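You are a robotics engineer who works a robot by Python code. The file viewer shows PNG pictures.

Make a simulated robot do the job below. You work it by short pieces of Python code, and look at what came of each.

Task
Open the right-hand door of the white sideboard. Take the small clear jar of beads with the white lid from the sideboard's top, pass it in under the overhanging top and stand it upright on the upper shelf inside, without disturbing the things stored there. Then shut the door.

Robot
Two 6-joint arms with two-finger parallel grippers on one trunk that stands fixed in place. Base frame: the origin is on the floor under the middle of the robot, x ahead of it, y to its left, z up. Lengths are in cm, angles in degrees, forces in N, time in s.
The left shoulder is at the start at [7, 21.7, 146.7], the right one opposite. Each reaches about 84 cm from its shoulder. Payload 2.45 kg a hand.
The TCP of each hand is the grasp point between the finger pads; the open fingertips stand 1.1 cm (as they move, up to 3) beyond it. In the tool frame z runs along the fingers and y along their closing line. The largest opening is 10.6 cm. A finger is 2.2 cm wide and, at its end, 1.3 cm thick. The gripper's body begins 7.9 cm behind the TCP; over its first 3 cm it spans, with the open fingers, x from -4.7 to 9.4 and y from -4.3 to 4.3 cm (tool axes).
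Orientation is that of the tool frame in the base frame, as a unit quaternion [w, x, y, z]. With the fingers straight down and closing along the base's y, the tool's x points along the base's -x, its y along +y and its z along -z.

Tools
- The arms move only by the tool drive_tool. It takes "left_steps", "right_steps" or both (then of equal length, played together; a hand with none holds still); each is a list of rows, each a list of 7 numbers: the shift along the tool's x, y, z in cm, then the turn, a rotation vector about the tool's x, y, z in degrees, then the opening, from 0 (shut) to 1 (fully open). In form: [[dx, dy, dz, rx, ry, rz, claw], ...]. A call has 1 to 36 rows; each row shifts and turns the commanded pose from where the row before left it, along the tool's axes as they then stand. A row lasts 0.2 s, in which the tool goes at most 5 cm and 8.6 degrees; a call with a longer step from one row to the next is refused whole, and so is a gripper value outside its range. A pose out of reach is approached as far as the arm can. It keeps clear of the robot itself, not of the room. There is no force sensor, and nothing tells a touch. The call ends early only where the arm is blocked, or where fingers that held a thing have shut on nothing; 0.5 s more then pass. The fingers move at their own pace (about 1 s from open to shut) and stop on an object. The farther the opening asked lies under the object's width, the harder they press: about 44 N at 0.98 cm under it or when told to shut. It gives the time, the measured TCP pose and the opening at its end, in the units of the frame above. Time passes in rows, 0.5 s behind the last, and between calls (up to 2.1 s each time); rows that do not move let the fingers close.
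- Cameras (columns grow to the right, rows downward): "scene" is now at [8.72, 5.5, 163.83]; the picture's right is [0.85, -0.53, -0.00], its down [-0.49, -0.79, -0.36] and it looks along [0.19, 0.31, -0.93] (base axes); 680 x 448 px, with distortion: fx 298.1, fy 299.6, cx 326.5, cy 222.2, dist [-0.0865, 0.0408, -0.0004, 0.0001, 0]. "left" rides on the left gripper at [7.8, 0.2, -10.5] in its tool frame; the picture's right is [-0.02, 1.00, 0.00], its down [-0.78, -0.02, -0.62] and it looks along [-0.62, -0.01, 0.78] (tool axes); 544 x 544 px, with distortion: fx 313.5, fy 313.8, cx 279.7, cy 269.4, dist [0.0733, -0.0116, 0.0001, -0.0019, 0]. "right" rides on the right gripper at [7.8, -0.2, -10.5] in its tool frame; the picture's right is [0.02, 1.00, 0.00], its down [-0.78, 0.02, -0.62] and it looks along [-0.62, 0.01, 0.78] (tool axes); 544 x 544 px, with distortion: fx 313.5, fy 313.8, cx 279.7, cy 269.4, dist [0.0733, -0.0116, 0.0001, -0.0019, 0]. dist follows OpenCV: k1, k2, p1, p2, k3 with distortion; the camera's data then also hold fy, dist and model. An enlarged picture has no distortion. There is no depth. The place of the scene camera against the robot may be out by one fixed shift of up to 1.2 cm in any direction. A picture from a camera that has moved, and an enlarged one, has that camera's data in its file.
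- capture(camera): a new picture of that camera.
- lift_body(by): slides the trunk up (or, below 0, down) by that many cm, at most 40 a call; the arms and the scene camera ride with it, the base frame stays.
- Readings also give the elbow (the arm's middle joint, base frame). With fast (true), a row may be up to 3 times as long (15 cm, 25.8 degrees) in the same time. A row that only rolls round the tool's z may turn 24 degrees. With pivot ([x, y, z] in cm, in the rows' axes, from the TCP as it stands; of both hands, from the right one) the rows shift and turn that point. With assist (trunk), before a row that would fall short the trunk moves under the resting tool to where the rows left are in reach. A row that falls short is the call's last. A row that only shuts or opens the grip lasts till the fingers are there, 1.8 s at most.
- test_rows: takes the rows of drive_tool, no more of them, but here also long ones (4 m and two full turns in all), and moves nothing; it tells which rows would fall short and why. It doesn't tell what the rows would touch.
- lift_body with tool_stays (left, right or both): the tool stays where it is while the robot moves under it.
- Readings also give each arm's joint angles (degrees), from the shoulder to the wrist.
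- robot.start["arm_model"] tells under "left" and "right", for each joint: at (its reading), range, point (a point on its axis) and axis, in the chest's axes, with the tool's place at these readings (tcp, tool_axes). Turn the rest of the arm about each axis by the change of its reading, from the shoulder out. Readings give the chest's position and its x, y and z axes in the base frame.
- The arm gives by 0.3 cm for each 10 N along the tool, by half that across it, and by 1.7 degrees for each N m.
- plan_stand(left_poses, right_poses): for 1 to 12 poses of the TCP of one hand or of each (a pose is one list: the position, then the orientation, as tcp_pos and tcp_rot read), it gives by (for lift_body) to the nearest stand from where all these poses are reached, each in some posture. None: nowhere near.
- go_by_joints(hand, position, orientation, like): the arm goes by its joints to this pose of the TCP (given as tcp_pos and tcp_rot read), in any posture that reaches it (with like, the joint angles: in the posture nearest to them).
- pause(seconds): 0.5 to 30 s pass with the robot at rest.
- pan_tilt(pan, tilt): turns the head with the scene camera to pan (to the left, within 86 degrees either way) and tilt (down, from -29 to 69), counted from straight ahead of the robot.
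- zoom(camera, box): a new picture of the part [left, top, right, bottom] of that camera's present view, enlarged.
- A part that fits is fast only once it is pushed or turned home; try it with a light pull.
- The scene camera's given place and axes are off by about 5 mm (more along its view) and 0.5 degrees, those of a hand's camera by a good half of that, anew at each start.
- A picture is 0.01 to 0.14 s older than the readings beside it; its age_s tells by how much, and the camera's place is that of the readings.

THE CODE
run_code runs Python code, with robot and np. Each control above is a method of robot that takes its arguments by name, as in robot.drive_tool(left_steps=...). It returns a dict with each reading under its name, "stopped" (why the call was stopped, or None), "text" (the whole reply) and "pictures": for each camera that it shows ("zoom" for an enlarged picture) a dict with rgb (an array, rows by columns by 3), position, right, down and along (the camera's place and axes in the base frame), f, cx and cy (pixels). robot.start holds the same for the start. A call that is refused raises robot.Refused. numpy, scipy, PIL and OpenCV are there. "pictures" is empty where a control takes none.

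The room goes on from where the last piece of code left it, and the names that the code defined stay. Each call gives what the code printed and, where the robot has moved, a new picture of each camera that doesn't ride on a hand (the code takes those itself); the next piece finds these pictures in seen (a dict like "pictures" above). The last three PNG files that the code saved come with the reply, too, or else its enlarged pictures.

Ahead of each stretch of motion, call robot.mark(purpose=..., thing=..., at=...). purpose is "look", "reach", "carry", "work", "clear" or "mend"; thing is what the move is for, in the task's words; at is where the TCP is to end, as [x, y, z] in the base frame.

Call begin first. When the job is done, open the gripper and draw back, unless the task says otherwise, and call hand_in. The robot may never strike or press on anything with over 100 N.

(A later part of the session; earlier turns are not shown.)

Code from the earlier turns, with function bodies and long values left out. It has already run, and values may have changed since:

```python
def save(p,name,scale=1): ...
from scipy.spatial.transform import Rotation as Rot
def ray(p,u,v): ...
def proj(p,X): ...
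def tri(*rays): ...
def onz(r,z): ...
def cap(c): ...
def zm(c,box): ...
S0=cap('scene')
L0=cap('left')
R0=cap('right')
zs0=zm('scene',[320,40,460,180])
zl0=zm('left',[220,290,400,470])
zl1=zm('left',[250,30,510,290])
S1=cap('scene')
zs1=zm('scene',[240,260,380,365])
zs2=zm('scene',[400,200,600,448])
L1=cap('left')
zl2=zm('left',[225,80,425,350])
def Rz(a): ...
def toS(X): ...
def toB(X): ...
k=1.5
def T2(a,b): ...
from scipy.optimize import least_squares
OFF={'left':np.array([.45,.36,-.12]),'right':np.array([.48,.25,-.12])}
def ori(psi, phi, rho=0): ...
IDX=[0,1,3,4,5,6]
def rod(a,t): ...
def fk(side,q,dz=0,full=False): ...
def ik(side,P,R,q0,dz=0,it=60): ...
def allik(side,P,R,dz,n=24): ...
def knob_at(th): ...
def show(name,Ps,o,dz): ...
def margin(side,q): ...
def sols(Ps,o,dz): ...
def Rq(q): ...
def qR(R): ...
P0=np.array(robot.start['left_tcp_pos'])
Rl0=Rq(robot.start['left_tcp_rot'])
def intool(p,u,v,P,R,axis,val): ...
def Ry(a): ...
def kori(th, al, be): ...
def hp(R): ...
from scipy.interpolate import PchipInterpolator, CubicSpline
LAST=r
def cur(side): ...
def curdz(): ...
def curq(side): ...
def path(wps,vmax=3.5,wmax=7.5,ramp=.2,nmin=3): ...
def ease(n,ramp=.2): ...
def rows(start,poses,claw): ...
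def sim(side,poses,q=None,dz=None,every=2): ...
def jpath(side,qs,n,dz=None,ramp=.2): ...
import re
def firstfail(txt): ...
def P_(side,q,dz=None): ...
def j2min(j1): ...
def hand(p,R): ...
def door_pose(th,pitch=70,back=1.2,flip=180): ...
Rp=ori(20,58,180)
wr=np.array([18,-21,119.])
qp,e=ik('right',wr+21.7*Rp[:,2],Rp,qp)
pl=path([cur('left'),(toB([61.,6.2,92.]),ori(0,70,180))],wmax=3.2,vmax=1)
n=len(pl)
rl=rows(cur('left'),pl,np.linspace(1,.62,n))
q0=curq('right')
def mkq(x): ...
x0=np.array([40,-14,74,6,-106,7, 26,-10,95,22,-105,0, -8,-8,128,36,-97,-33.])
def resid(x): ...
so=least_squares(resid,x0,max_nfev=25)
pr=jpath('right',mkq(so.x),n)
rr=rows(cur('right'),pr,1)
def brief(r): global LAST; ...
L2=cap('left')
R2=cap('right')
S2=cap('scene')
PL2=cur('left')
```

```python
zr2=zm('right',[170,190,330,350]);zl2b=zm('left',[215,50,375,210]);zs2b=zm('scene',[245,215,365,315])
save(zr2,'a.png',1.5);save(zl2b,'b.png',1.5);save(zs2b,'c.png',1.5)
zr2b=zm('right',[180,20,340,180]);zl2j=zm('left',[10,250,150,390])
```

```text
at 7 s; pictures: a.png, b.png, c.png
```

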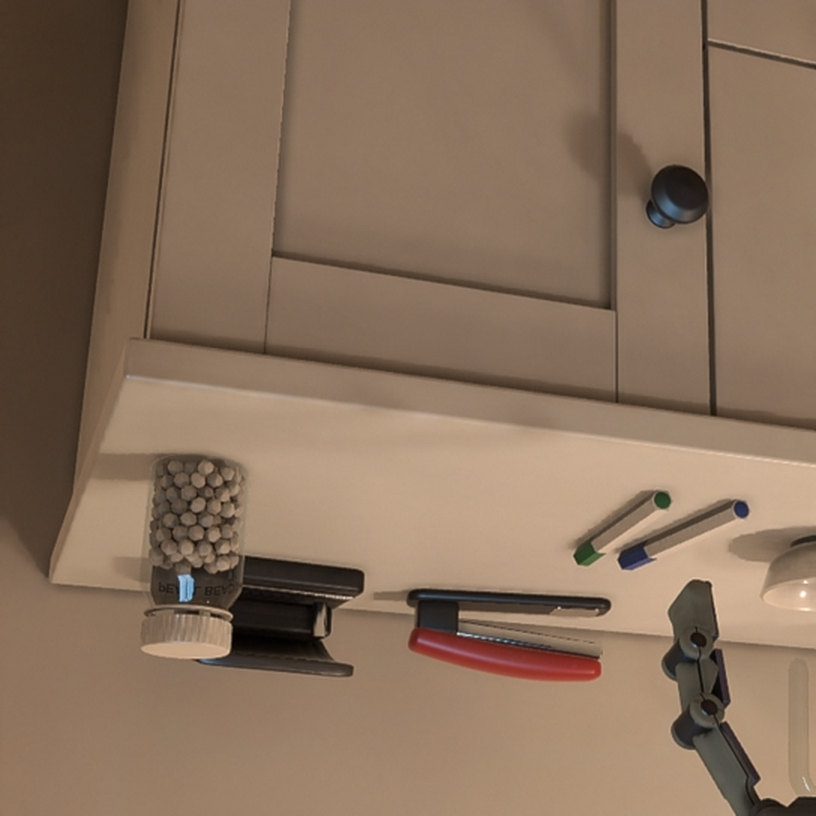

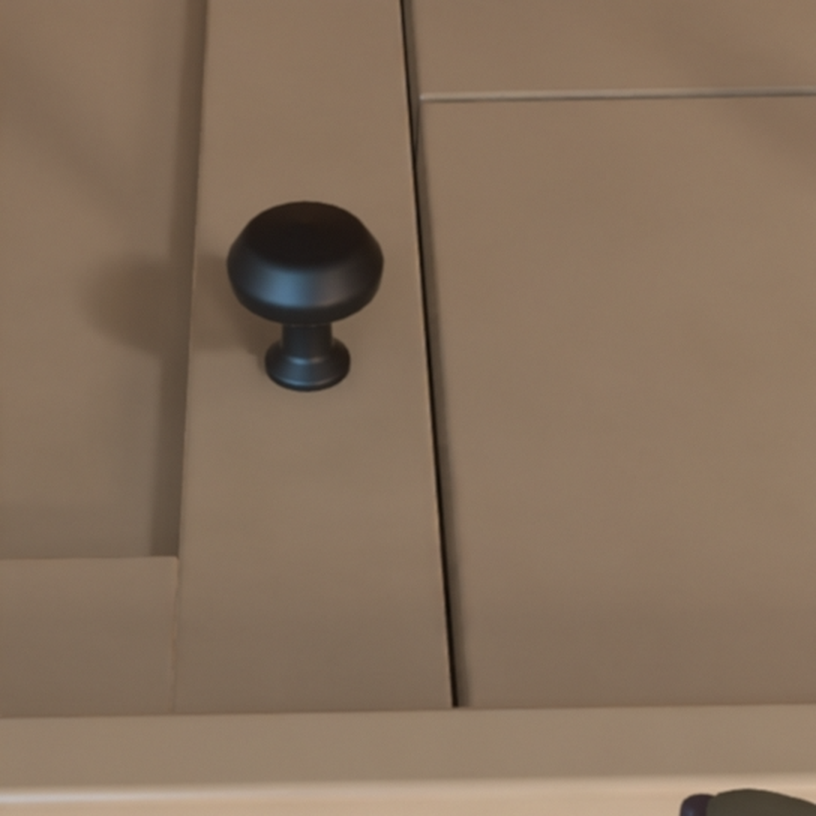

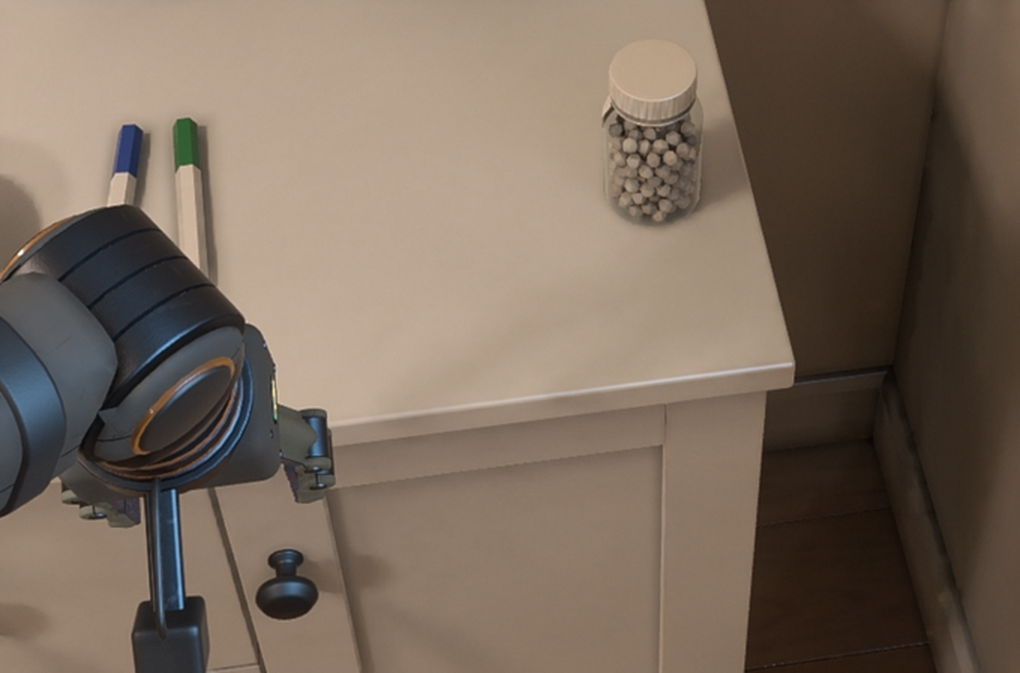

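```python
def TT(*obs):
    X,e=tri(*[ray(p,u/s,v/s) for p,u,v,s in obs]);return toS(X),e
OBS={
'knob':[(zr2,679,194,k),(zl2b,305,264,k),(zs2b,287,595,k),(zl2,507,296,k)],
'knobbase':[(zr2,661,212,k),(zl2b,308,361,k),(zs2b,286,559,k),(zl2,532,323,k)],
'panelTL':[(zr2,615,310,k),(zl2b,178,556,k),(zs1,305,178,k),(zl2,516,420,k)],
'panelTR':[(zr2,272,256,k),(L2,106,241,k),(zs2b,664,444,k),(zl2,254,623,k)],
'corner':[(zr2,125,378,k),(zs2b,794,363,k),(zl2,155,774,k),(zs0,445,378,1)],
'drawergap':[(zr2,708,42,k),(zl2b,420,97,k),(zs1,241,340,k),(zl2,535,208,k)],
'lid':[(zr2,185,651,k),(zs2b,653,69,k),(zl0,313,369,1),(L2,96,547,k),(zs0,435,207,1)],
'backcorner':[(zr2,49,581,k),(zs0,486,70,1),(S1,654,373,2)],
'bluepen':[(zr2,741,511,k),(zl1,470,413,1),(L2,518,385,k)],
'dknob1':[(R2,536,358,k),(L2,660,147,k),(zl1,458,108,1),(S1,445,619,2)],
}
for n_,o in OBS.items(): print(n_,TT(*o))
for uv in[(524,315),(518,358),(533,413),(548,365)]: print(intool(L2,uv[0]/1.5,uv[1]/1.5,*PL2,1,3.29-.2))
for uv in[(310,320),(322,368),(304,422),(283,372)]: print(intool(L2,uv[0]/1.5,uv[1]/1.5,*PL2,1,-3.29-.2))
```

```text
knob (array([70.1 ,  6.12, 65.23]), [0.46, 0.33, 0.89, 0.67])
knobbase (array([72.32,  6.1 , 65.3 ]), [0.43, 0.36, 0.9, 0.7])
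panelTL (array([72.5 ,  3.28, 71.71]), [0.51, 0.34, 0.79, 0.64])
panelTR (array([ 72.24, -15.37,  71.9 ]), [0.51, 0.24, 0.79, 0.56])
corner (array([ 71.34, -21.92,  79.57]), [0.4, 0.59, 0.62, 0.23])
drawergap (array([72.44,  9.32, 53.48]), [0.45, 0.48, 1.06, 0.75])
lid (array([ 83.78, -16.42,  89.97]), [0.5, 0.67, 0.66, 0.36, 0.43])
backcorner (array([119.14, -22.  ,  78.65]), [0.22, 0.18, 0.09])
bluepen (array([77.68, 13.25, 80.52]), [0.47, 0.18, 0.48])
dknob1 (array([70.65, 24.46, 64.71]), [0.18, 0.23, 0.92, 0.99])
[1.06 3.09 1.75]
[-0.46  3.09  1.8 ]
[-0.59  3.09 -0.77]
[ 1.37  3.09 -1.34]
[ 0.51 -3.49  2.76]
[-1.57 -3.49  3.11]
[-1.38 -3.49 -0.03]
[ 0.9  -3.49 -0.72]
at 7 s; pictures: none, as the robot has not moved
```

```python
def camof(p):
    return p['_cam']
for p in(S0,S1,S2,zs0,zs1,zs2,zs2b):p['_cam']=0
for p in(L0,L1,L2,zl0,zl1,zl2,zl2b,zl2j):p['_cam']=1
for p in(R0,R2,zr2,zr2b):p['_cam']=2
CI={'scene':0,'left':1,'right':2}
def cap(c):
    p=robot.capture(camera=c)['pictures'][c];p['_cam']=CI[c];return p
def zm(c,box):
    p=robot.zoom(camera=c,box=box)['pictures']['zoom'];p['_cam']=CI[c];return p
CAL=np.zeros((3,6))
def fix(p,cal=None):
    c=(CAL if cal is None else cal)[p['_cam']];M=np.c_[p['right'],p['down'],p['along']]
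    M2=M@Rot.from_rotvec(np.radians(c[3:])).as_matrix()
    q=dict(p);q.update(position=p['position']+M@c[:3],right=M2[:,0],down=M2[:,1],along=M2[:,2]);return q
# finger pad corners: (pic,u,v,s,pose,sx,sy,width,id)
PR0=(np.array(robot.start['right_tcp_pos']),Rq(robot.start['right_tcp_rot']))
FO=[(L0,607,337,k,(P0,Rl0),1,1,10.58,0),(L0,590,392,k,(P0,Rl0),-1,1,10.58,0),(L0,623,455,k,(P0,Rl0),-1,1,10.58,1),(L0,647,393,k,(P0,Rl0),1,1,10.58,1),
    (L0,231,344,k,(P0,Rl0),1,-1,10.58,0),(L0,249,400,k,(P0,Rl0),-1,-1,10.58,0),(L0,217,461,k,(P0,Rl0),-1,-1,10.58,1),(L0,194,402,k,(P0,Rl0),1,-1,10.58,1),
    (R0,617,323,k,PR0,1,1,10.6,0),(R0,597,386,k,PR0,-1,1,10.6,0),(R0,634,447,k,PR0,-1,1,10.6,1),
    (R0,215,314,k,PR0,1,-1,10.6,0),(R0,234,378,k,PR0,-1,-1,10.6,0),(R0,196,441,k,PR0,-1,-1,10.6,1)]
def bundle(cons=lambda X:[]):
    global CAL,XS
    names=list(OBS);X0=np.array([toB(TT(*OBS[n_])[0]) for n_ in names])
    def res(x):
        cal=x[:18].reshape(3,6);fz=x[18:21];X=x[21:].reshape(-1,3)
        out=[cal[0]/[.6,.6,.8,.5,.5,.5],cal[1]/[.3,.3,.3,.3,.3,.3],cal[2]/[.3,.3,.3,.3,.3,.3],[(fz[0]-1.05)/.15,(fz[2]-1.08)/.1]]
        for n_,Xi in zip(names,X):
            for p,u,v,s_ in OBS[n_]:
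                out.append((proj(fix(p,cal),Xi)[0]-[(u+.5)/s_-.5,(v+.5)/s_-.5])/p['f']/.002)
        for p,u,v,s_,(Pt,Rt),sx,sy,wd,i in FO:
            out.append((proj(fix(p,cal),Pt+Rt@[sx*fz[2],sy*wd/2,fz[i]])[0]-[u/s_,v/s_])/p['f']/.008)
        out.append(cons({n_:toS(Xi) for n_,Xi in zip(names,X)}))
        return np.concatenate(out)
    so=least_squares(res,np.r_[CAL.ravel(),1.05,-1.9,1.08,X0.ravel()],loss='soft_l1')
    CAL=so.x[:18].reshape(3,6);XS={n_:toS(X) for n_,X in zip(names,so.x[21:].reshape(-1,3))}
    print(CAL,so.x[18:21],so.cost)
    for n_ in names: print(n_,XS[n_],tri(*[ray(fix(p),u/s_,v/s_) for p,u,v,s_ in OBS[n_]])[1])
cons=lambda X:[(X['panelTL'][2]-X['panelTR'][2])/.1,(X['corner'][2]-X['backcorner'][2])/.2,(X['knob'][2]-X['knobbase'][2])/.1]
bundle(cons)
H=np.array([73.2,-21.]);KN=XS['knob'].copy()
for pitch in(62,65):
  for dz in(-14,-16,-18,-20):
    q=curq('left');o=[]
    for th in range(0,101,5):
        p,R=door_pose(th,pitch,1.4);q,e=ik('left',p-OFF['left'],R,q,dz)
        if th==0 or th>=60:o.append('%d:%.0f/%.0f%s'%(th,q[1]-j2min(q[0]),q[3],'!' if e>.1 else ''))
    print(pitch,dz,o)
```

```text
[[-0.14  0.46  0.53 -0.03  0.14 -0.41]
 [-0.05  0.09 -0.19  0.17  0.89  0.04]
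 [ 0.02  0.36  0.69 -0.29  0.11  0.13]] [ 0.87 -1.86  1.01] 16.838363102097276
knob [69.78  6.35 65.93] [0.04, 0.0, 0.06, 0.09]
knobbase [72.03  6.37 65.94] [0.03, 0.06, 0.06, 0.01]
panelTL [72.32  3.55 72.17] [0.07, 0.08, 0.09, 0.07]
panelTR [ 72.28 -14.92  72.15] [0.04, 0.07, 0.08, 0.06]
corner [ 71.19 -21.56  79.8 ] [0.1, 0.16, 0.11, 0.19]
drawergap [72.11  9.57 54.31] [0.01, 0.07, 0.07, 0.04]
lid [ 83.44 -16.01  90.1 ] [0.04, 0.14, 0.12, 0.02, 0.1]
backcorner [116.98 -21.49  79.8 ] [0.13, 0.06, 0.19]
bluepen [77.77 13.69 80.97] [0.04, 0.02, 0.07]
dknob1 [69.74 24.2  66.07] [0.17, 0.09, 0.06, 0.14]
62 -14 ['0:36/41', '60:4/47', '65:2/38', '70:4/18', '75:5/10!', '80:5/10!', '85:5/10!', '90:5/10!', '95:6/10!', '100:6/10!']
62 -16 ['0:37/51', '60:3/55', '65:2/48', '70:1/37', '75:5/11!', '80:6/2!', '85:6/2!', '90:6/2!', '95:7/2!', '100:7/2!']
62 -18 ['0:39/58', '60:3/62', '65:1/56', '70:-0/47', '75:1/34', '80:6/2!', '85:6/2!', '90:6/2!', '95:7/2!', '100:7/2!']
62 -20 ['0:42/65', '60:2/68', '65:1/62', '70:-1/54', '75:-1/44', '80:1/28', '85:6/2!', '90:6/2!', '95:6/2!', '100:6/2!']
65 -14 ['0:36/39', '60:5/51', '65:3/43', '70:3/31', '75:7/2!', '80:7/2!', '85:7/2!', '90:7/2!', '95:7/2!', '100:7/2!']
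65 -16 ['0:38/49', '60:4/59', '65:2/52', '70:1/43', '75:2/29', '80:3/24!', '85:1/31!', '90:2/31!', '95:2/31!', '100:3/31!']
65 -18 ['0:40/57', '60:4/65', '65:2/59', '70:1/52', '75:0/41', '80:3/22', '85:0/36!', '90:0/36!', '95:1/36!', '100:2/36!']
65 -20 ['0:42/63', '60:4/71', '65:1/65', '70:-0/58', '75:-1/50', '80:0/37', '85:5/16!', '90:2/31!', '95:2/31!', '100:3/31!']
at 7 s; pictures: none, as the robot has not moved
```

```python
robot.mark(purpose="reach",thing="knob of the right-hand door",at=(cur('left')[0]-[0,0,18]).tolist())
brief(robot.lift_body(by=-18))
L3=cap('left');R3=cap('right');S3=cap('scene');PL3=cur('left')
zl3=zm('left',[170,130,390,350]);zr3=zm('right',[170,230,370,430]);zs3=zm('scene',[235,205,365,305])
save(zl3,'a.png',1.5);save(zr3,'b.png',1.5);save(zs3,'c.png',1.5)
```

```text
t 9.3 stopped None dz -17.99
left S [60.65  6.39 74.37] [ 0. 70.] w 6.58 q [-17.9  40.   92.   22.9 -60.7  53. ]
right S [  9.07 -23.64  82.63] [20. 58.] w 10.6 q [-49.2  -4.5 133.6  28.  -73.8 -73.9]
at 9 s; pictures: scene, a.png, b.png, c.png
```

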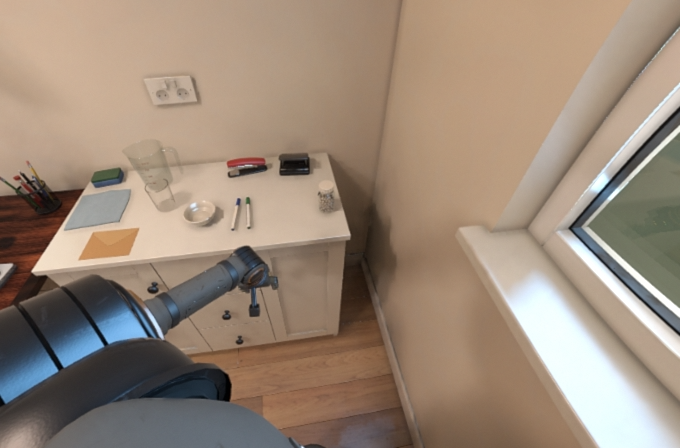

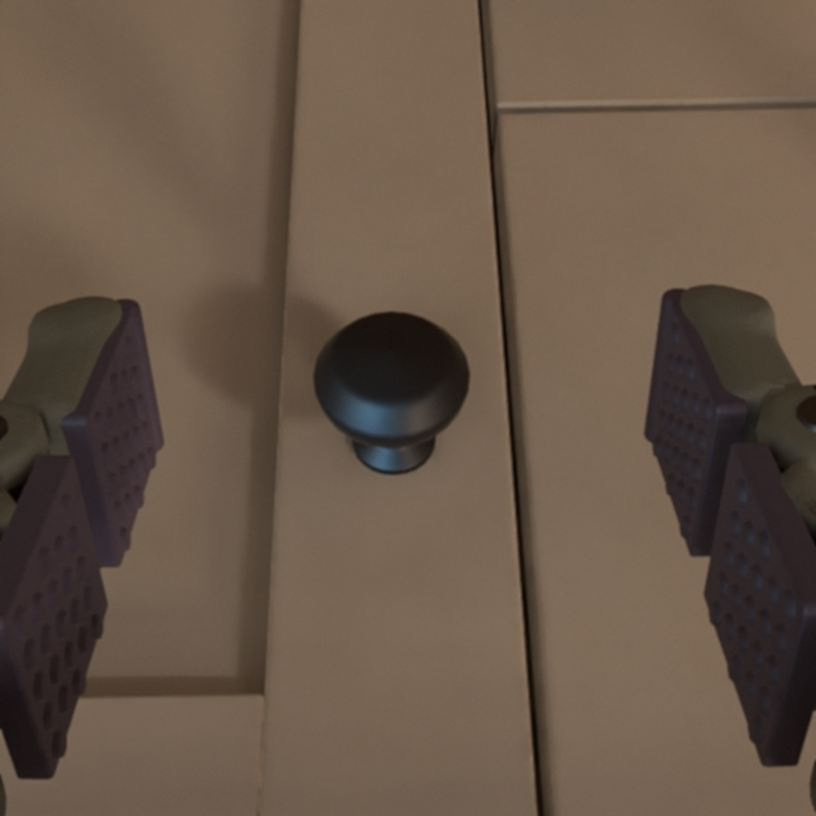

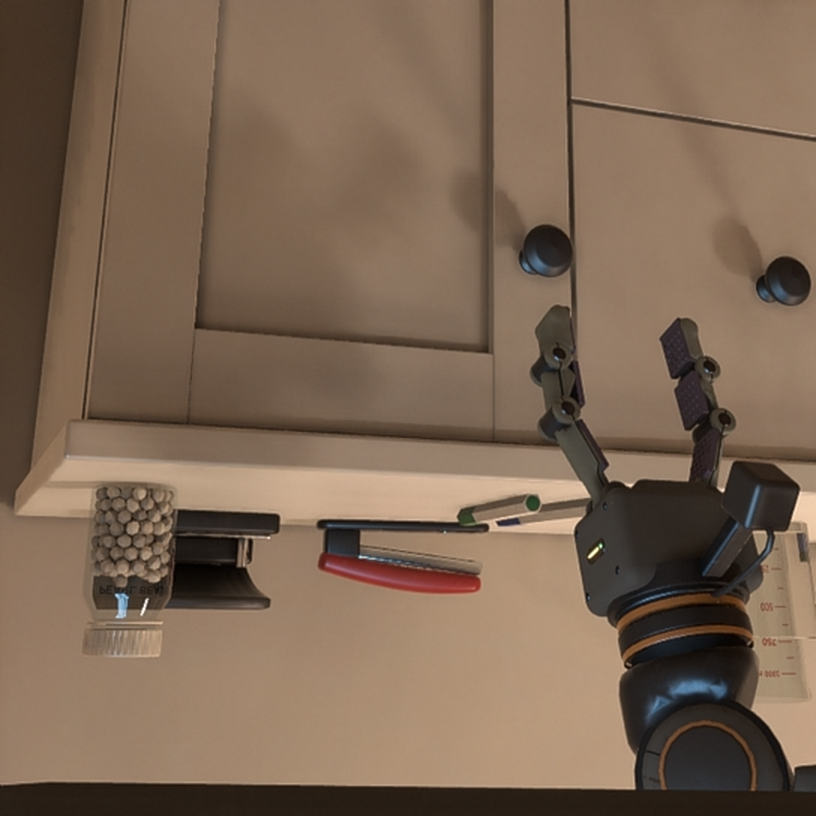

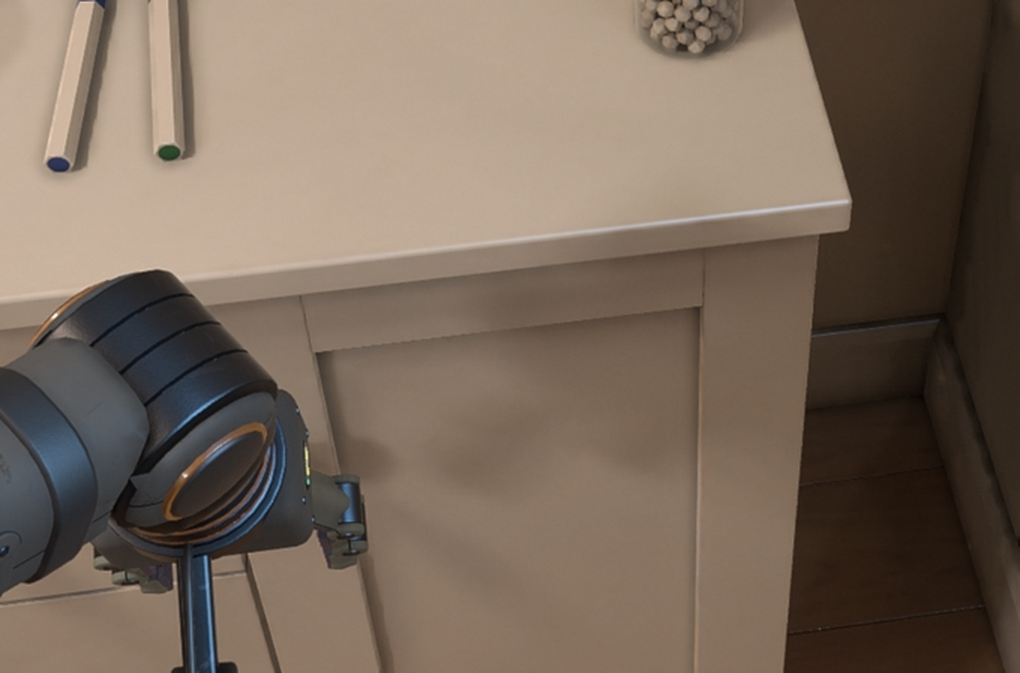

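```python
OBS['knob']+=[(zl3,392,377,k),(zr3,547,250,k)]
OBS['knobbase']+=[(zl3,394,438,k)]
OBS['panelTL']+=[(zl3,265,694,k),(zr3,493,354,k),(zs3,315,352,k)]
OBS['panelTR']+=[(zr3,194,327,k),(zs3,701,305,k)]
OBS['corner']+=[(zr3,63,458,k),(zs3,852,199,k)]
OBS['drawergap']+=[(zl3,497,107,k),(zr3,571,99,k),(zs3,246,572,k)]
OBS['lid']+=[(zr3,120,656,k)]
OBS['backcorner']+=[(zr3,14,515,k)]
OBS['bluepen']+=[(zs3,58,164,k)]
OBS['dknob1']+=[(zr3,787,281,k)]
OBS['greenpen']=[(zs3,169,152,k),(zr3,533,503,k),(zr2,662,500,k),(L2,451,385,k)]
bundle(cons)
def onS(p,u,v,s_,axis,val):
    o,d=ray(fix(p),u/s_,v/s_);o=toS(o);d=toS(d);return o+d*(val-o[axis])/d[axis]
uf=XS['panelTR'][0]
print('door right edge',onS(zs3,819,237,k,0,uf),onS(zs3,787,660,k,0,uf),onS(zr3,90,410,k,0,uf),onS(zr3,86,410,k,0,uf+1.8))
print('free edge',onS(zl3,516,500,k,0,uf),'top underside',onS(zr3,68,419,k,0,XS['corner'][0]))
print('knob dia',onS(zl3,469,377,k,0,XS['knob'][0])-onS(zl3,314,377,k,0,XS['knob'][0]))
for uv in[(664,292),(645,432),(694,553),(720,408)]: print(intool(fix(zl3),uv[0]/1.5,uv[1]/1.5,*PL3,1,3.29))
for uv in[(137,302),(163,444),(118,565),(80,420)]: print(intool(fix(zl3),uv[0]/1.5,uv[1]/1.5,*PL3,1,-3.29))
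for uv in [(92,487),(177,487),(84,590),(171,590),(83,625),(162,628),(82,655),(161,657)]: print('jar',onS(zr3,*uv,k,0,XS['lid'][0]))
```

```text
[[-0.18  0.7   0.55  0.13  0.15 -0.42]
 [-0.09  0.05 -0.19  0.04  1.01 -0.03]
 [ 0.03  0.34  0.69 -0.35  0.12  0.03]] [ 0.87 -1.85  1.01] 22.5110974495392
knob [69.86  6.36 65.93] [0.09, 0.02, 0.06, 0.09, 0.03, 0.08]
knobbase [72.1   6.39 65.96] [0.02, 0.04, 0.05, 0.02, 0.03]
panelTL [72.36  3.6  72.22] [0.07, 0.07, 0.1, 0.1, 0.07, 0.07, 0.04]
panelTR [ 72.4  -14.95  72.14] [0.12, 0.07, 0.07, 0.06, 0.07, 0.04]
corner [ 71.29 -21.59  79.89] [0.14, 0.09, 0.14, 0.26, 0.04, 0.18]
drawergap [72.25  9.54 54.23] [0.14, 0.02, 0.07, 0.05, 0.06, 0.11, 0.11]
lid [ 83.56 -16.02  90.13] [0.08, 0.11, 0.09, 0.01, 0.12, 0.09]
backcorner [117.02 -21.44  79.95] [0.13, 0.04, 0.23, 0.08]
bluepen [77.78 13.73 81.01] [0.03, 0.06, 0.08, 0.12]
dknob1 [69.75 24.2  66.09] [0.15, 0.11, 0.06, 0.12, 0.01]
greenpen [78.16  8.93 80.68] [0.03, 0.06, 0.07, 0.06]
door right edge [ 72.4  -20.62  76.3 ] [ 72.4  -20.81  36.1 ] [ 72.4  -20.39  77.14] [ 74.2  -20.44  76.9 ]
free edge [72.4   9.18 67.56] top underside [ 71.29 -21.6   77.85]
knob dia [0.   3.38 0.07]
[1.11 3.29 1.77]
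[-0.89  3.29  1.74]
[-0.56  3.29 -1.1 ]
[ 1.31  3.29 -1.07]
[ 0.5  -3.29  2.89]
[-1.82 -3.29  3.  ]
[-1.34 -3.29 -0.21]
[ 0.88 -3.29 -0.44]
jar [ 83.56 -18.72  80.3 ]
jar [ 83.56 -13.46  80.08]
jar [ 83.56 -18.6   86.39]
jar [ 83.56 -13.34  86.32]
jar [ 83.56 -18.46  88.4 ]
jar [ 83.56 -13.72  88.54]
jar [ 83.56 -18.35  90.09]
jar [ 83.56 -13.64  90.21]
at 9 s; pictures: none, as the robot has not moved
```

```python
H=np.array([73.0,-20.4]);KN=XS['knob'].copy();KN[1]=6.42
g=door_pose(0,63,1.3)
pl=path([cur('left'),g],vmax=2.0,ramp=.3)
rl=rows(cur('left'),pl,.62)
print(len(rl),robot.test_rows(left_steps=rl+rows(g,[door_pose(th,63+9*th/80,1.3) for th in range(5,91,5)],.3))['text'])
robot.mark(purpose="reach",thing="knob of the right-hand door",at=g[0].tolist())
brief(robot.drive_tool(left_steps=rl));print('aim',toS(g[0]))
L4=cap('left');PL4=cur('left');zl4=zm('left',[170,130,390,350]);zr4=zm('right',[240,240,400,400])
save(zl4,'a.png',1.5);save(zr4,'b.png',1.5)
print(proj(fix(zl4),toB(KN))*1.5)
```

```text
9 left hand would fall short: row 27 (row 27: the arm is stretched; short by 1.2 cm and 2.0 degrees; the last pose is in reach with the trunk moved by -10.0 cm; with assist the robot looks for a place from which the rows are in reach)
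t 11.5 stopped None dz -17.98
left S [69.28  6.22 67.04] [ 1. 63.] w 6.58 q [  3.7  29.2  55.3  14.3 -40.9  38.6]
right S [  9.2  -23.79  82.7 ] [20. 58.] w 10.6 q [-49.1  -4.3 133.5  28.1 -73.7 -73.9]
["left joints allow a turn about the tool's z of: [210.0, -130.0]"]
aim [69.27  6.42 67.09]
[[407.31 408.4 ]]
at 12 s; pictures: scene, a.png, b.png
```

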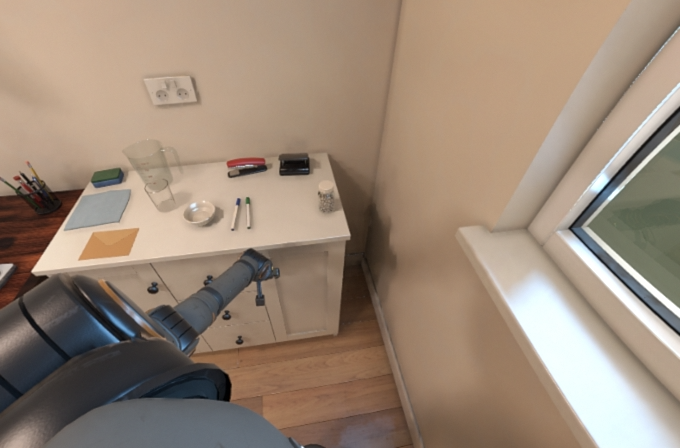

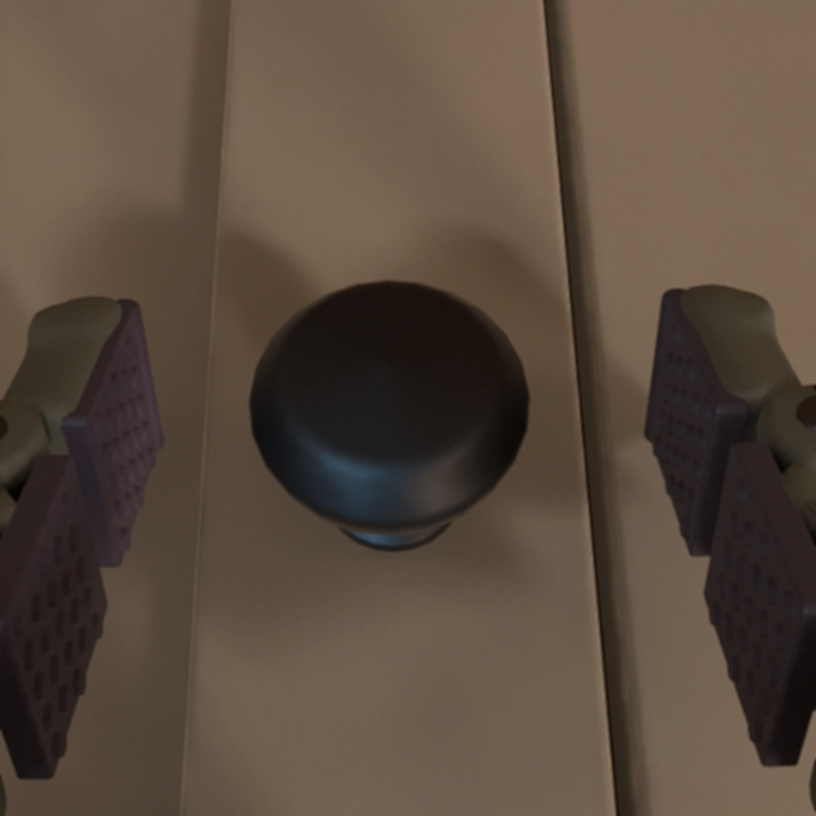

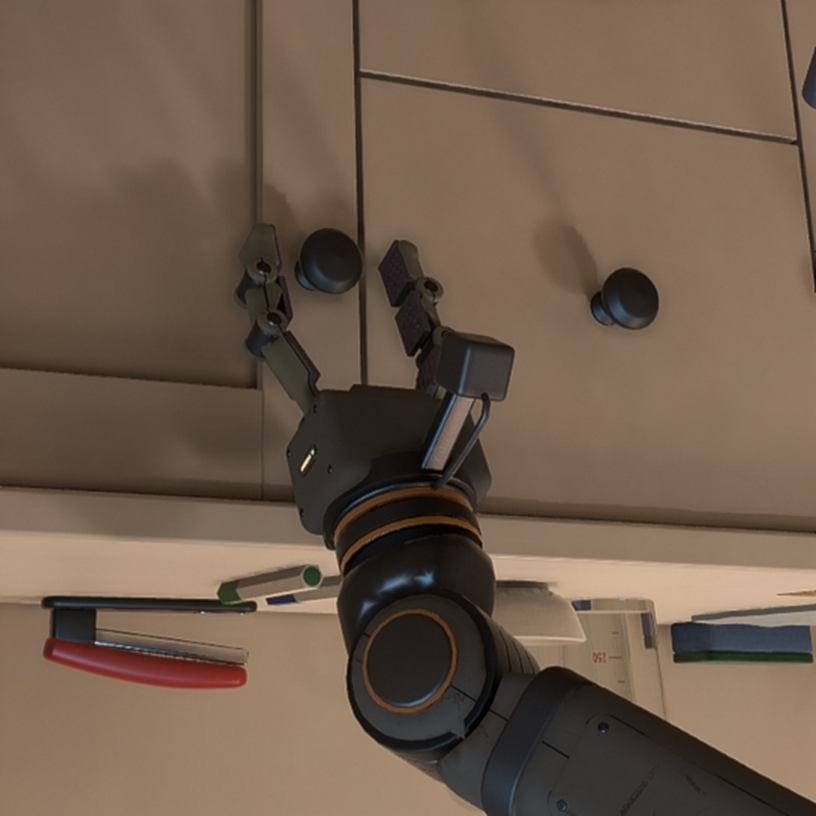

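```python
robot.mark(purpose="reach",thing="knob of the right-hand door",at=g[0].tolist())
G0=cur('left')
brief(robot.drive_tool(left_steps=[[0,-.12,0,0,0,0,.5],[0,0,0,0,0,0,.2]]))
G0=(G0[0]-.12*G0[1][:,1],G0[1])
L5=cap('left');PL5=cur('left');zl5=zm('left',[170,130,390,350]);save(zl5,'a.png',1.5)
def arc(G,th,dp,Hh,back=1.3):
    p,R=G;kn=p+back*R[:,2];R=R@Ry(dp);h=toB([Hh[0],Hh[1],0]);kn=h+Rz(th)@(kn-h);R=Rz(th)@R
    return kn-back*R[:,2],R
print(hp(arc(G0,25,3,H)[1]))
if 2.8<LAST['left_gripper_width']<3.6:
    ps=[arc(G0,25*e,0,H) for e in ease(10,.3)]
    robot.mark(purpose="work",thing="right-hand door",at=ps[-1][0].tolist())
    brief(robot.drive_tool(left_steps=rows(G0,ps,.2)));CMD=ps[-1];print('aim',toS(CMD[0]))
    L6=cap('left');PL6=cur('left');zl6=zm('left',[170,130,390,350]);zs6=zm('scene',[245,220,375,400]);zr6=zm('right',[140,200,340,400])
    save(zl6,'b.png',1.5);save(zr6,'c.png',1.5)
```

```text
t 12.7 stopped None dz -17.92
left S [69.23  6.02 66.96] [ 0. 63.] w 3.37 q [  3.9  29.1  55.   14.4 -40.9  38.5]
right S [  9.05 -23.74  82.56] [20. 58.] w 10.6 q [-49.3  -4.1 133.6  28.3 -73.6 -73.8]
["left joints allow a turn about the tool's z of: [210.0, -130.0]"]
[26. 66.]
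t 15.1 stopped None dz -17.87
left S [58.22  2.52 66.9 ] [26. 63.] w 3.37 q [ -5.8  16.8  74.9 -10.8 -61.2  77.6]
right S [  8.92 -23.67  82.57] [20. 58.] w 10.6 q [-49.2  -4.  133.5  28.3 -73.5 -73.7]
["left joints allow a turn about the tool's z of: [250.0, -90.0]"]
aim [58.43  2.05 67.04]
at 15 s; pictures: scene, a.png, b.png, c.png
```

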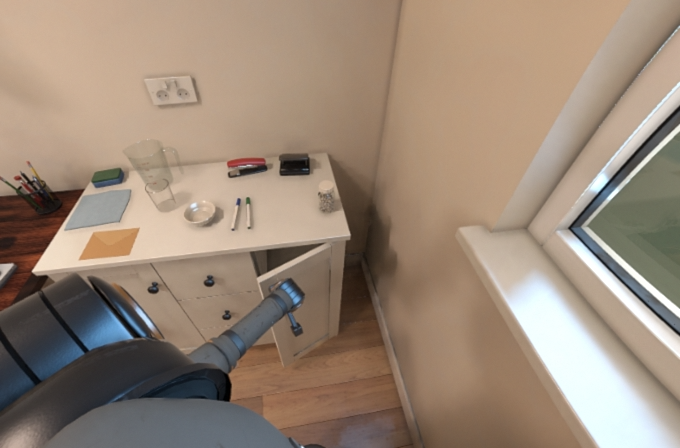

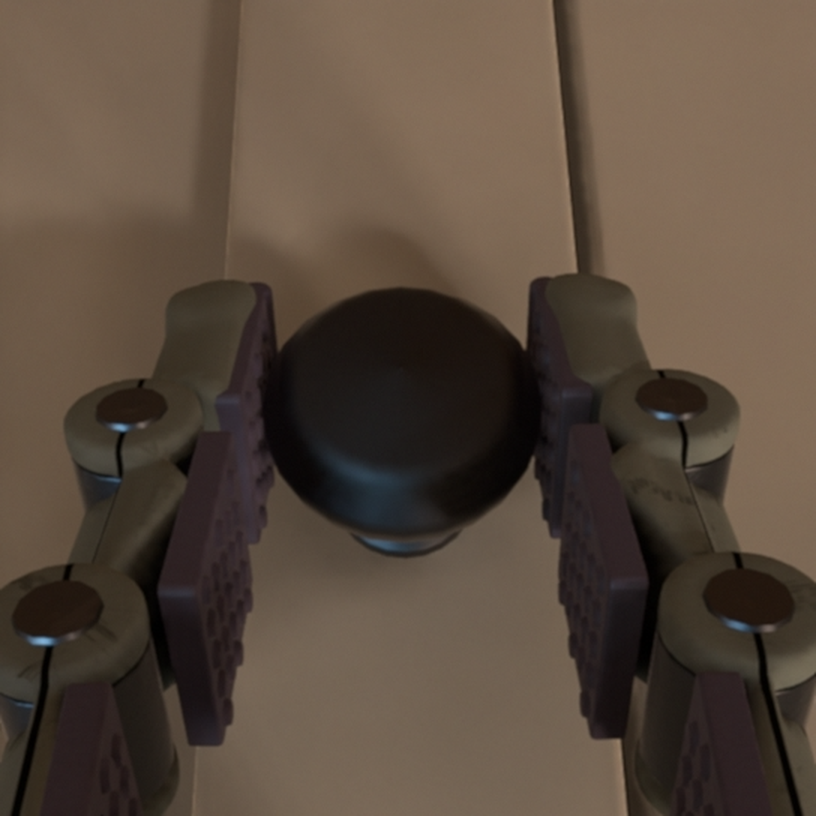

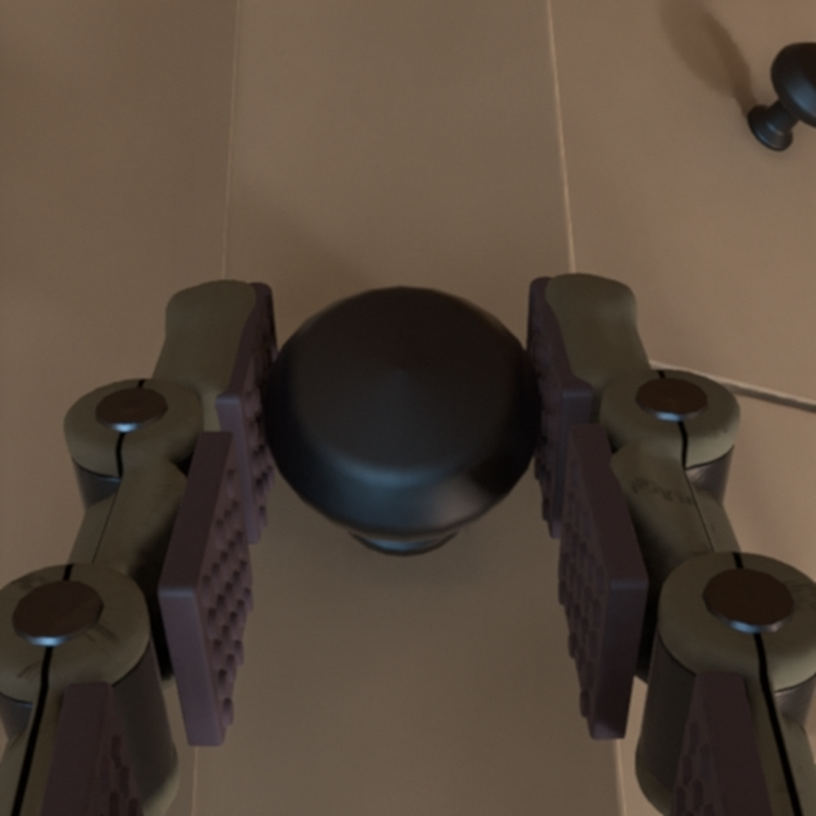

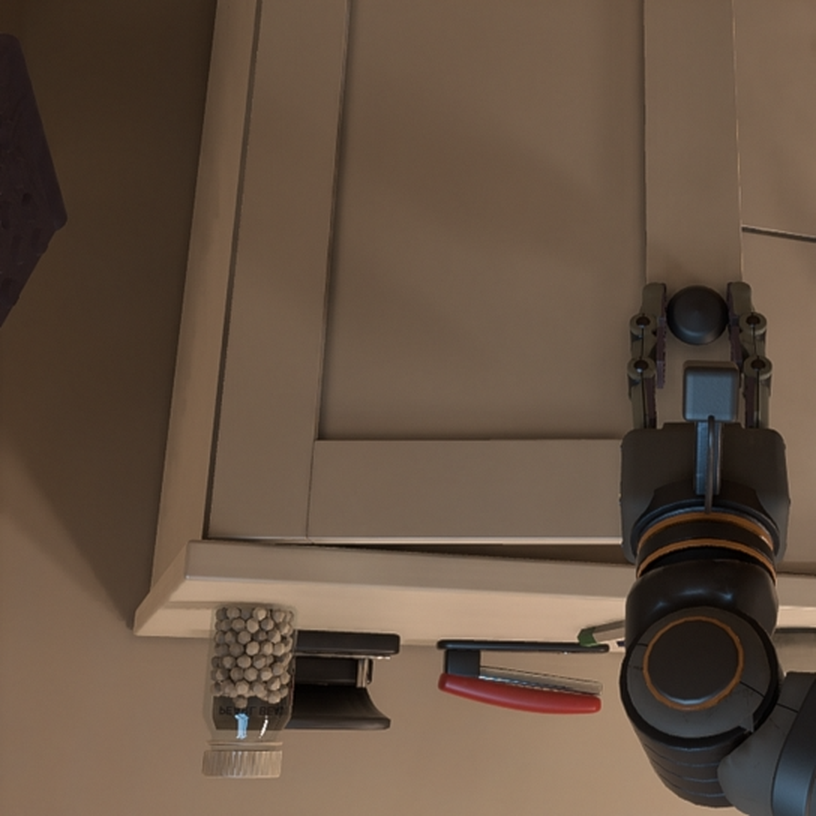

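```python
zs6=zm('scene',[235,205,365,305]);save(zs6,'a.png',1.5)
zs6b=zm('scene',[250,300,360,380]);save(zs6b,'b.png',1.5)
print(onS(zr6,314,440,k,2,XS['panelTR'][2]))
```

```text
[ 70.52 -15.64  72.14]
at 15 s; pictures: a.png, b.png
```

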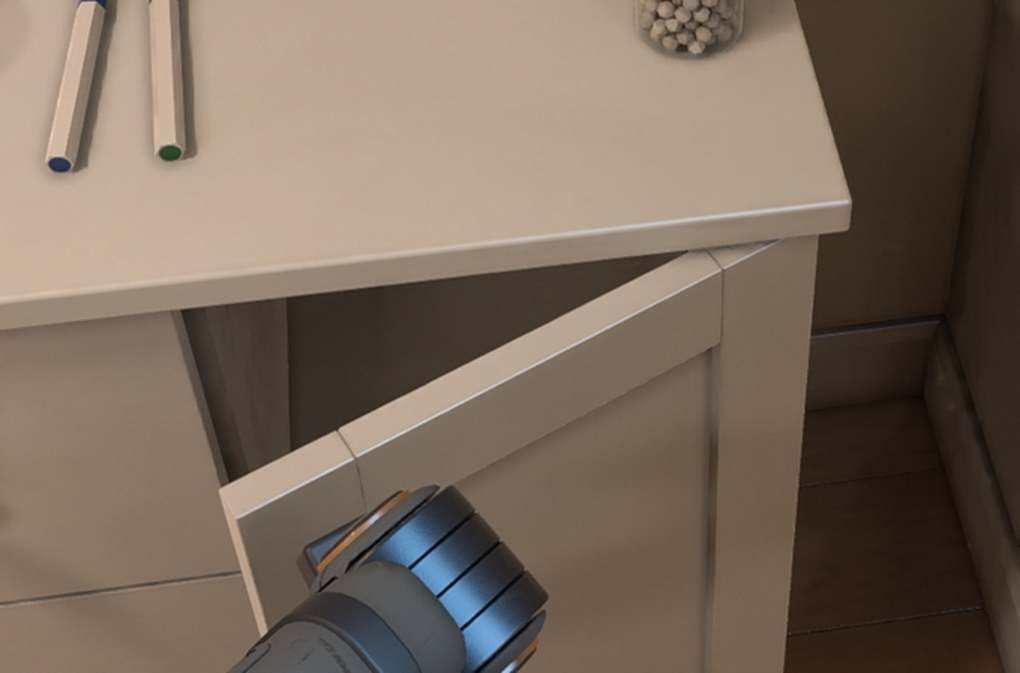

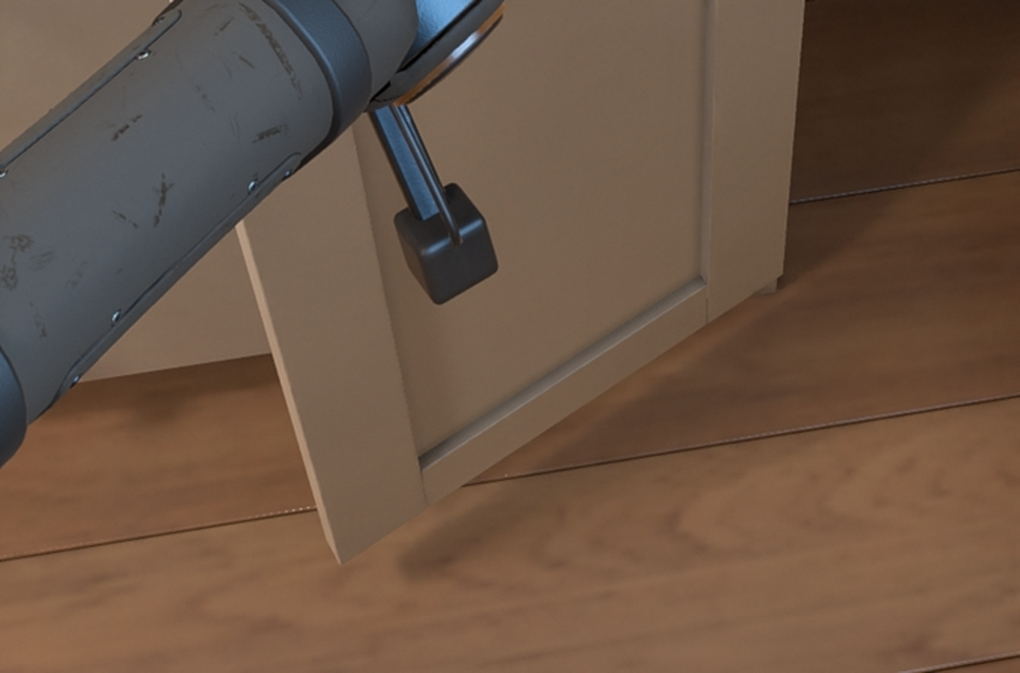

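```python
a0=onS(zs3,701,305,k,2,72.14)[:2];a1=onS(zs6,720,343,k,2,72.14)[:2]
zt=onS(zs6,722,269,k,0,a1[0])[2];print('door top',zt)
b1=onS(zs6,722,269,k,2,zt)[:2];c1=onS(zs6,237,517,k,2,zt)[:2];d1=onS(zs6,219,488,k,2,zt)[:2]
th1=np.degrees(np.arctan2(-(c1-b1)[0],(c1-b1)[1]));print(a0,a1,b1,c1,d1,th1)
M=Rz(th1)[:2,:2];print('hinge',np.linalg.solve(np.eye(2)-M,a1-M@a0))
k0=toS(PL5[0]+1.3*PL5[1][:,2])[:2];k1=toS(PL6[0]+1.3*PL6[1][:,2])[:2]
print('hinge from tcp',np.linalg.solve(np.eye(2)-M,k1-M@k0))
for Hh in([72.35,-20.55],[72,-20.55]): print(np.linalg.norm(k0-Hh),np.linalg.norm(k1-Hh))
```

```text
door top 77.66298885932007
[ 72.45 -15.01] [ 70.04 -15.55] [ 70.04 -15.54] [59.92  6.34] [61.45  7.08] 24.817503845543236
hinge [ 72.46 -20.76]
hinge from tcp [ 71.68 -20.71]
26.700271715690103 26.996948671743706
26.669264267688046 26.82247708671592
at 15 s; pictures: none, as the robot has not moved
```

```python
H=np.array([72.15,-20.65])
ps=[arc(G0,25+55*e,7*e,H) for e in ease(16,.25)]
rl=rows(CMD,ps,.2)
t=robot.test_rows(left_steps=rl)['text'];print(t)
sim('left',ps,every=3)
if firstfail(t) is None:
    robot.mark(purpose="work",thing="right-hand door",at=ps[-1][0].tolist())
    brief(robot.drive_tool(left_steps=rl));CMD=ps[-1];print('aim',toS(CMD[0]),hp(CMD[1]))
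    L7=cap('left');PL7=cur('left');zl7=zm('left',[170,130,390,350]);zs7=zm('scene',[225,225,375,375]);zr7=zm('right',[130,110,410,390])
    save(zl7,'a.png',1.5);save(zs7,'b.png',1.5);save(zr7,'c.png',1.5)
```

```text
every row is in reach
0 tcp [58.   2.2 67. ] [26. 63.] q [ -7.  16.  76. -11. -62.  78.] dq 1 elb [ 26.  17. 100.] wr [49. -2. 87.] 
3 tcp [54.8 -0.1 67.1] [35. 64.] q [ -6.  11.  77. -16. -68.  86.] dq 4 elb [24. 14. 99.] wr [46. -5. 87.] 
6 tcp [50.4 -4.8 67.1] [49. 66.] q [ -2.   2.  75. -23. -76.  99.] dq 4 elb [22. 10. 99.] wr [ 44. -11.  87.] 
9 tcp [ 47.3 -10.4  67.1] [62. 68.] q [  6.  -5.  67. -26. -81. 114.] dq 5 elb [ 23.   4. 100.] wr [ 43. -18.  87.] 
12 tcp [ 45.6 -16.3  67.1] [76. 69.] q [ 17.  -9.  53. -25. -83. 130.] dq 5 elb [ 25.  -1. 101.] wr [ 43. -24.  88.] 
15 tcp [ 45.3 -18.7  67.1] [81. 70.] q [ 22. -10.  44. -24. -81. 137.] dq 1 elb [ 27.  -3. 103.] wr [ 44. -26.  88.] 
t 18.8 stopped None dz -17.88
left S [ 45.01 -18.41  67.03] [80. 70.] w 3.37 q [ 22.3  -9.5  44.2 -24.7 -81.4 136.8]
right S [  8.97 -23.78  82.51] [20. 58.] w 10.6 q [-49.6  -4.8 133.7  27.7 -73.3 -74.4]
["left joints allow a turn about the tool's z of: [300.0, -30.0]"]
aim [ 45.33 -18.68  67.1 ] [81. 70.]
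at 19 s; pictures: scene, a.png, b.png, c.png
```

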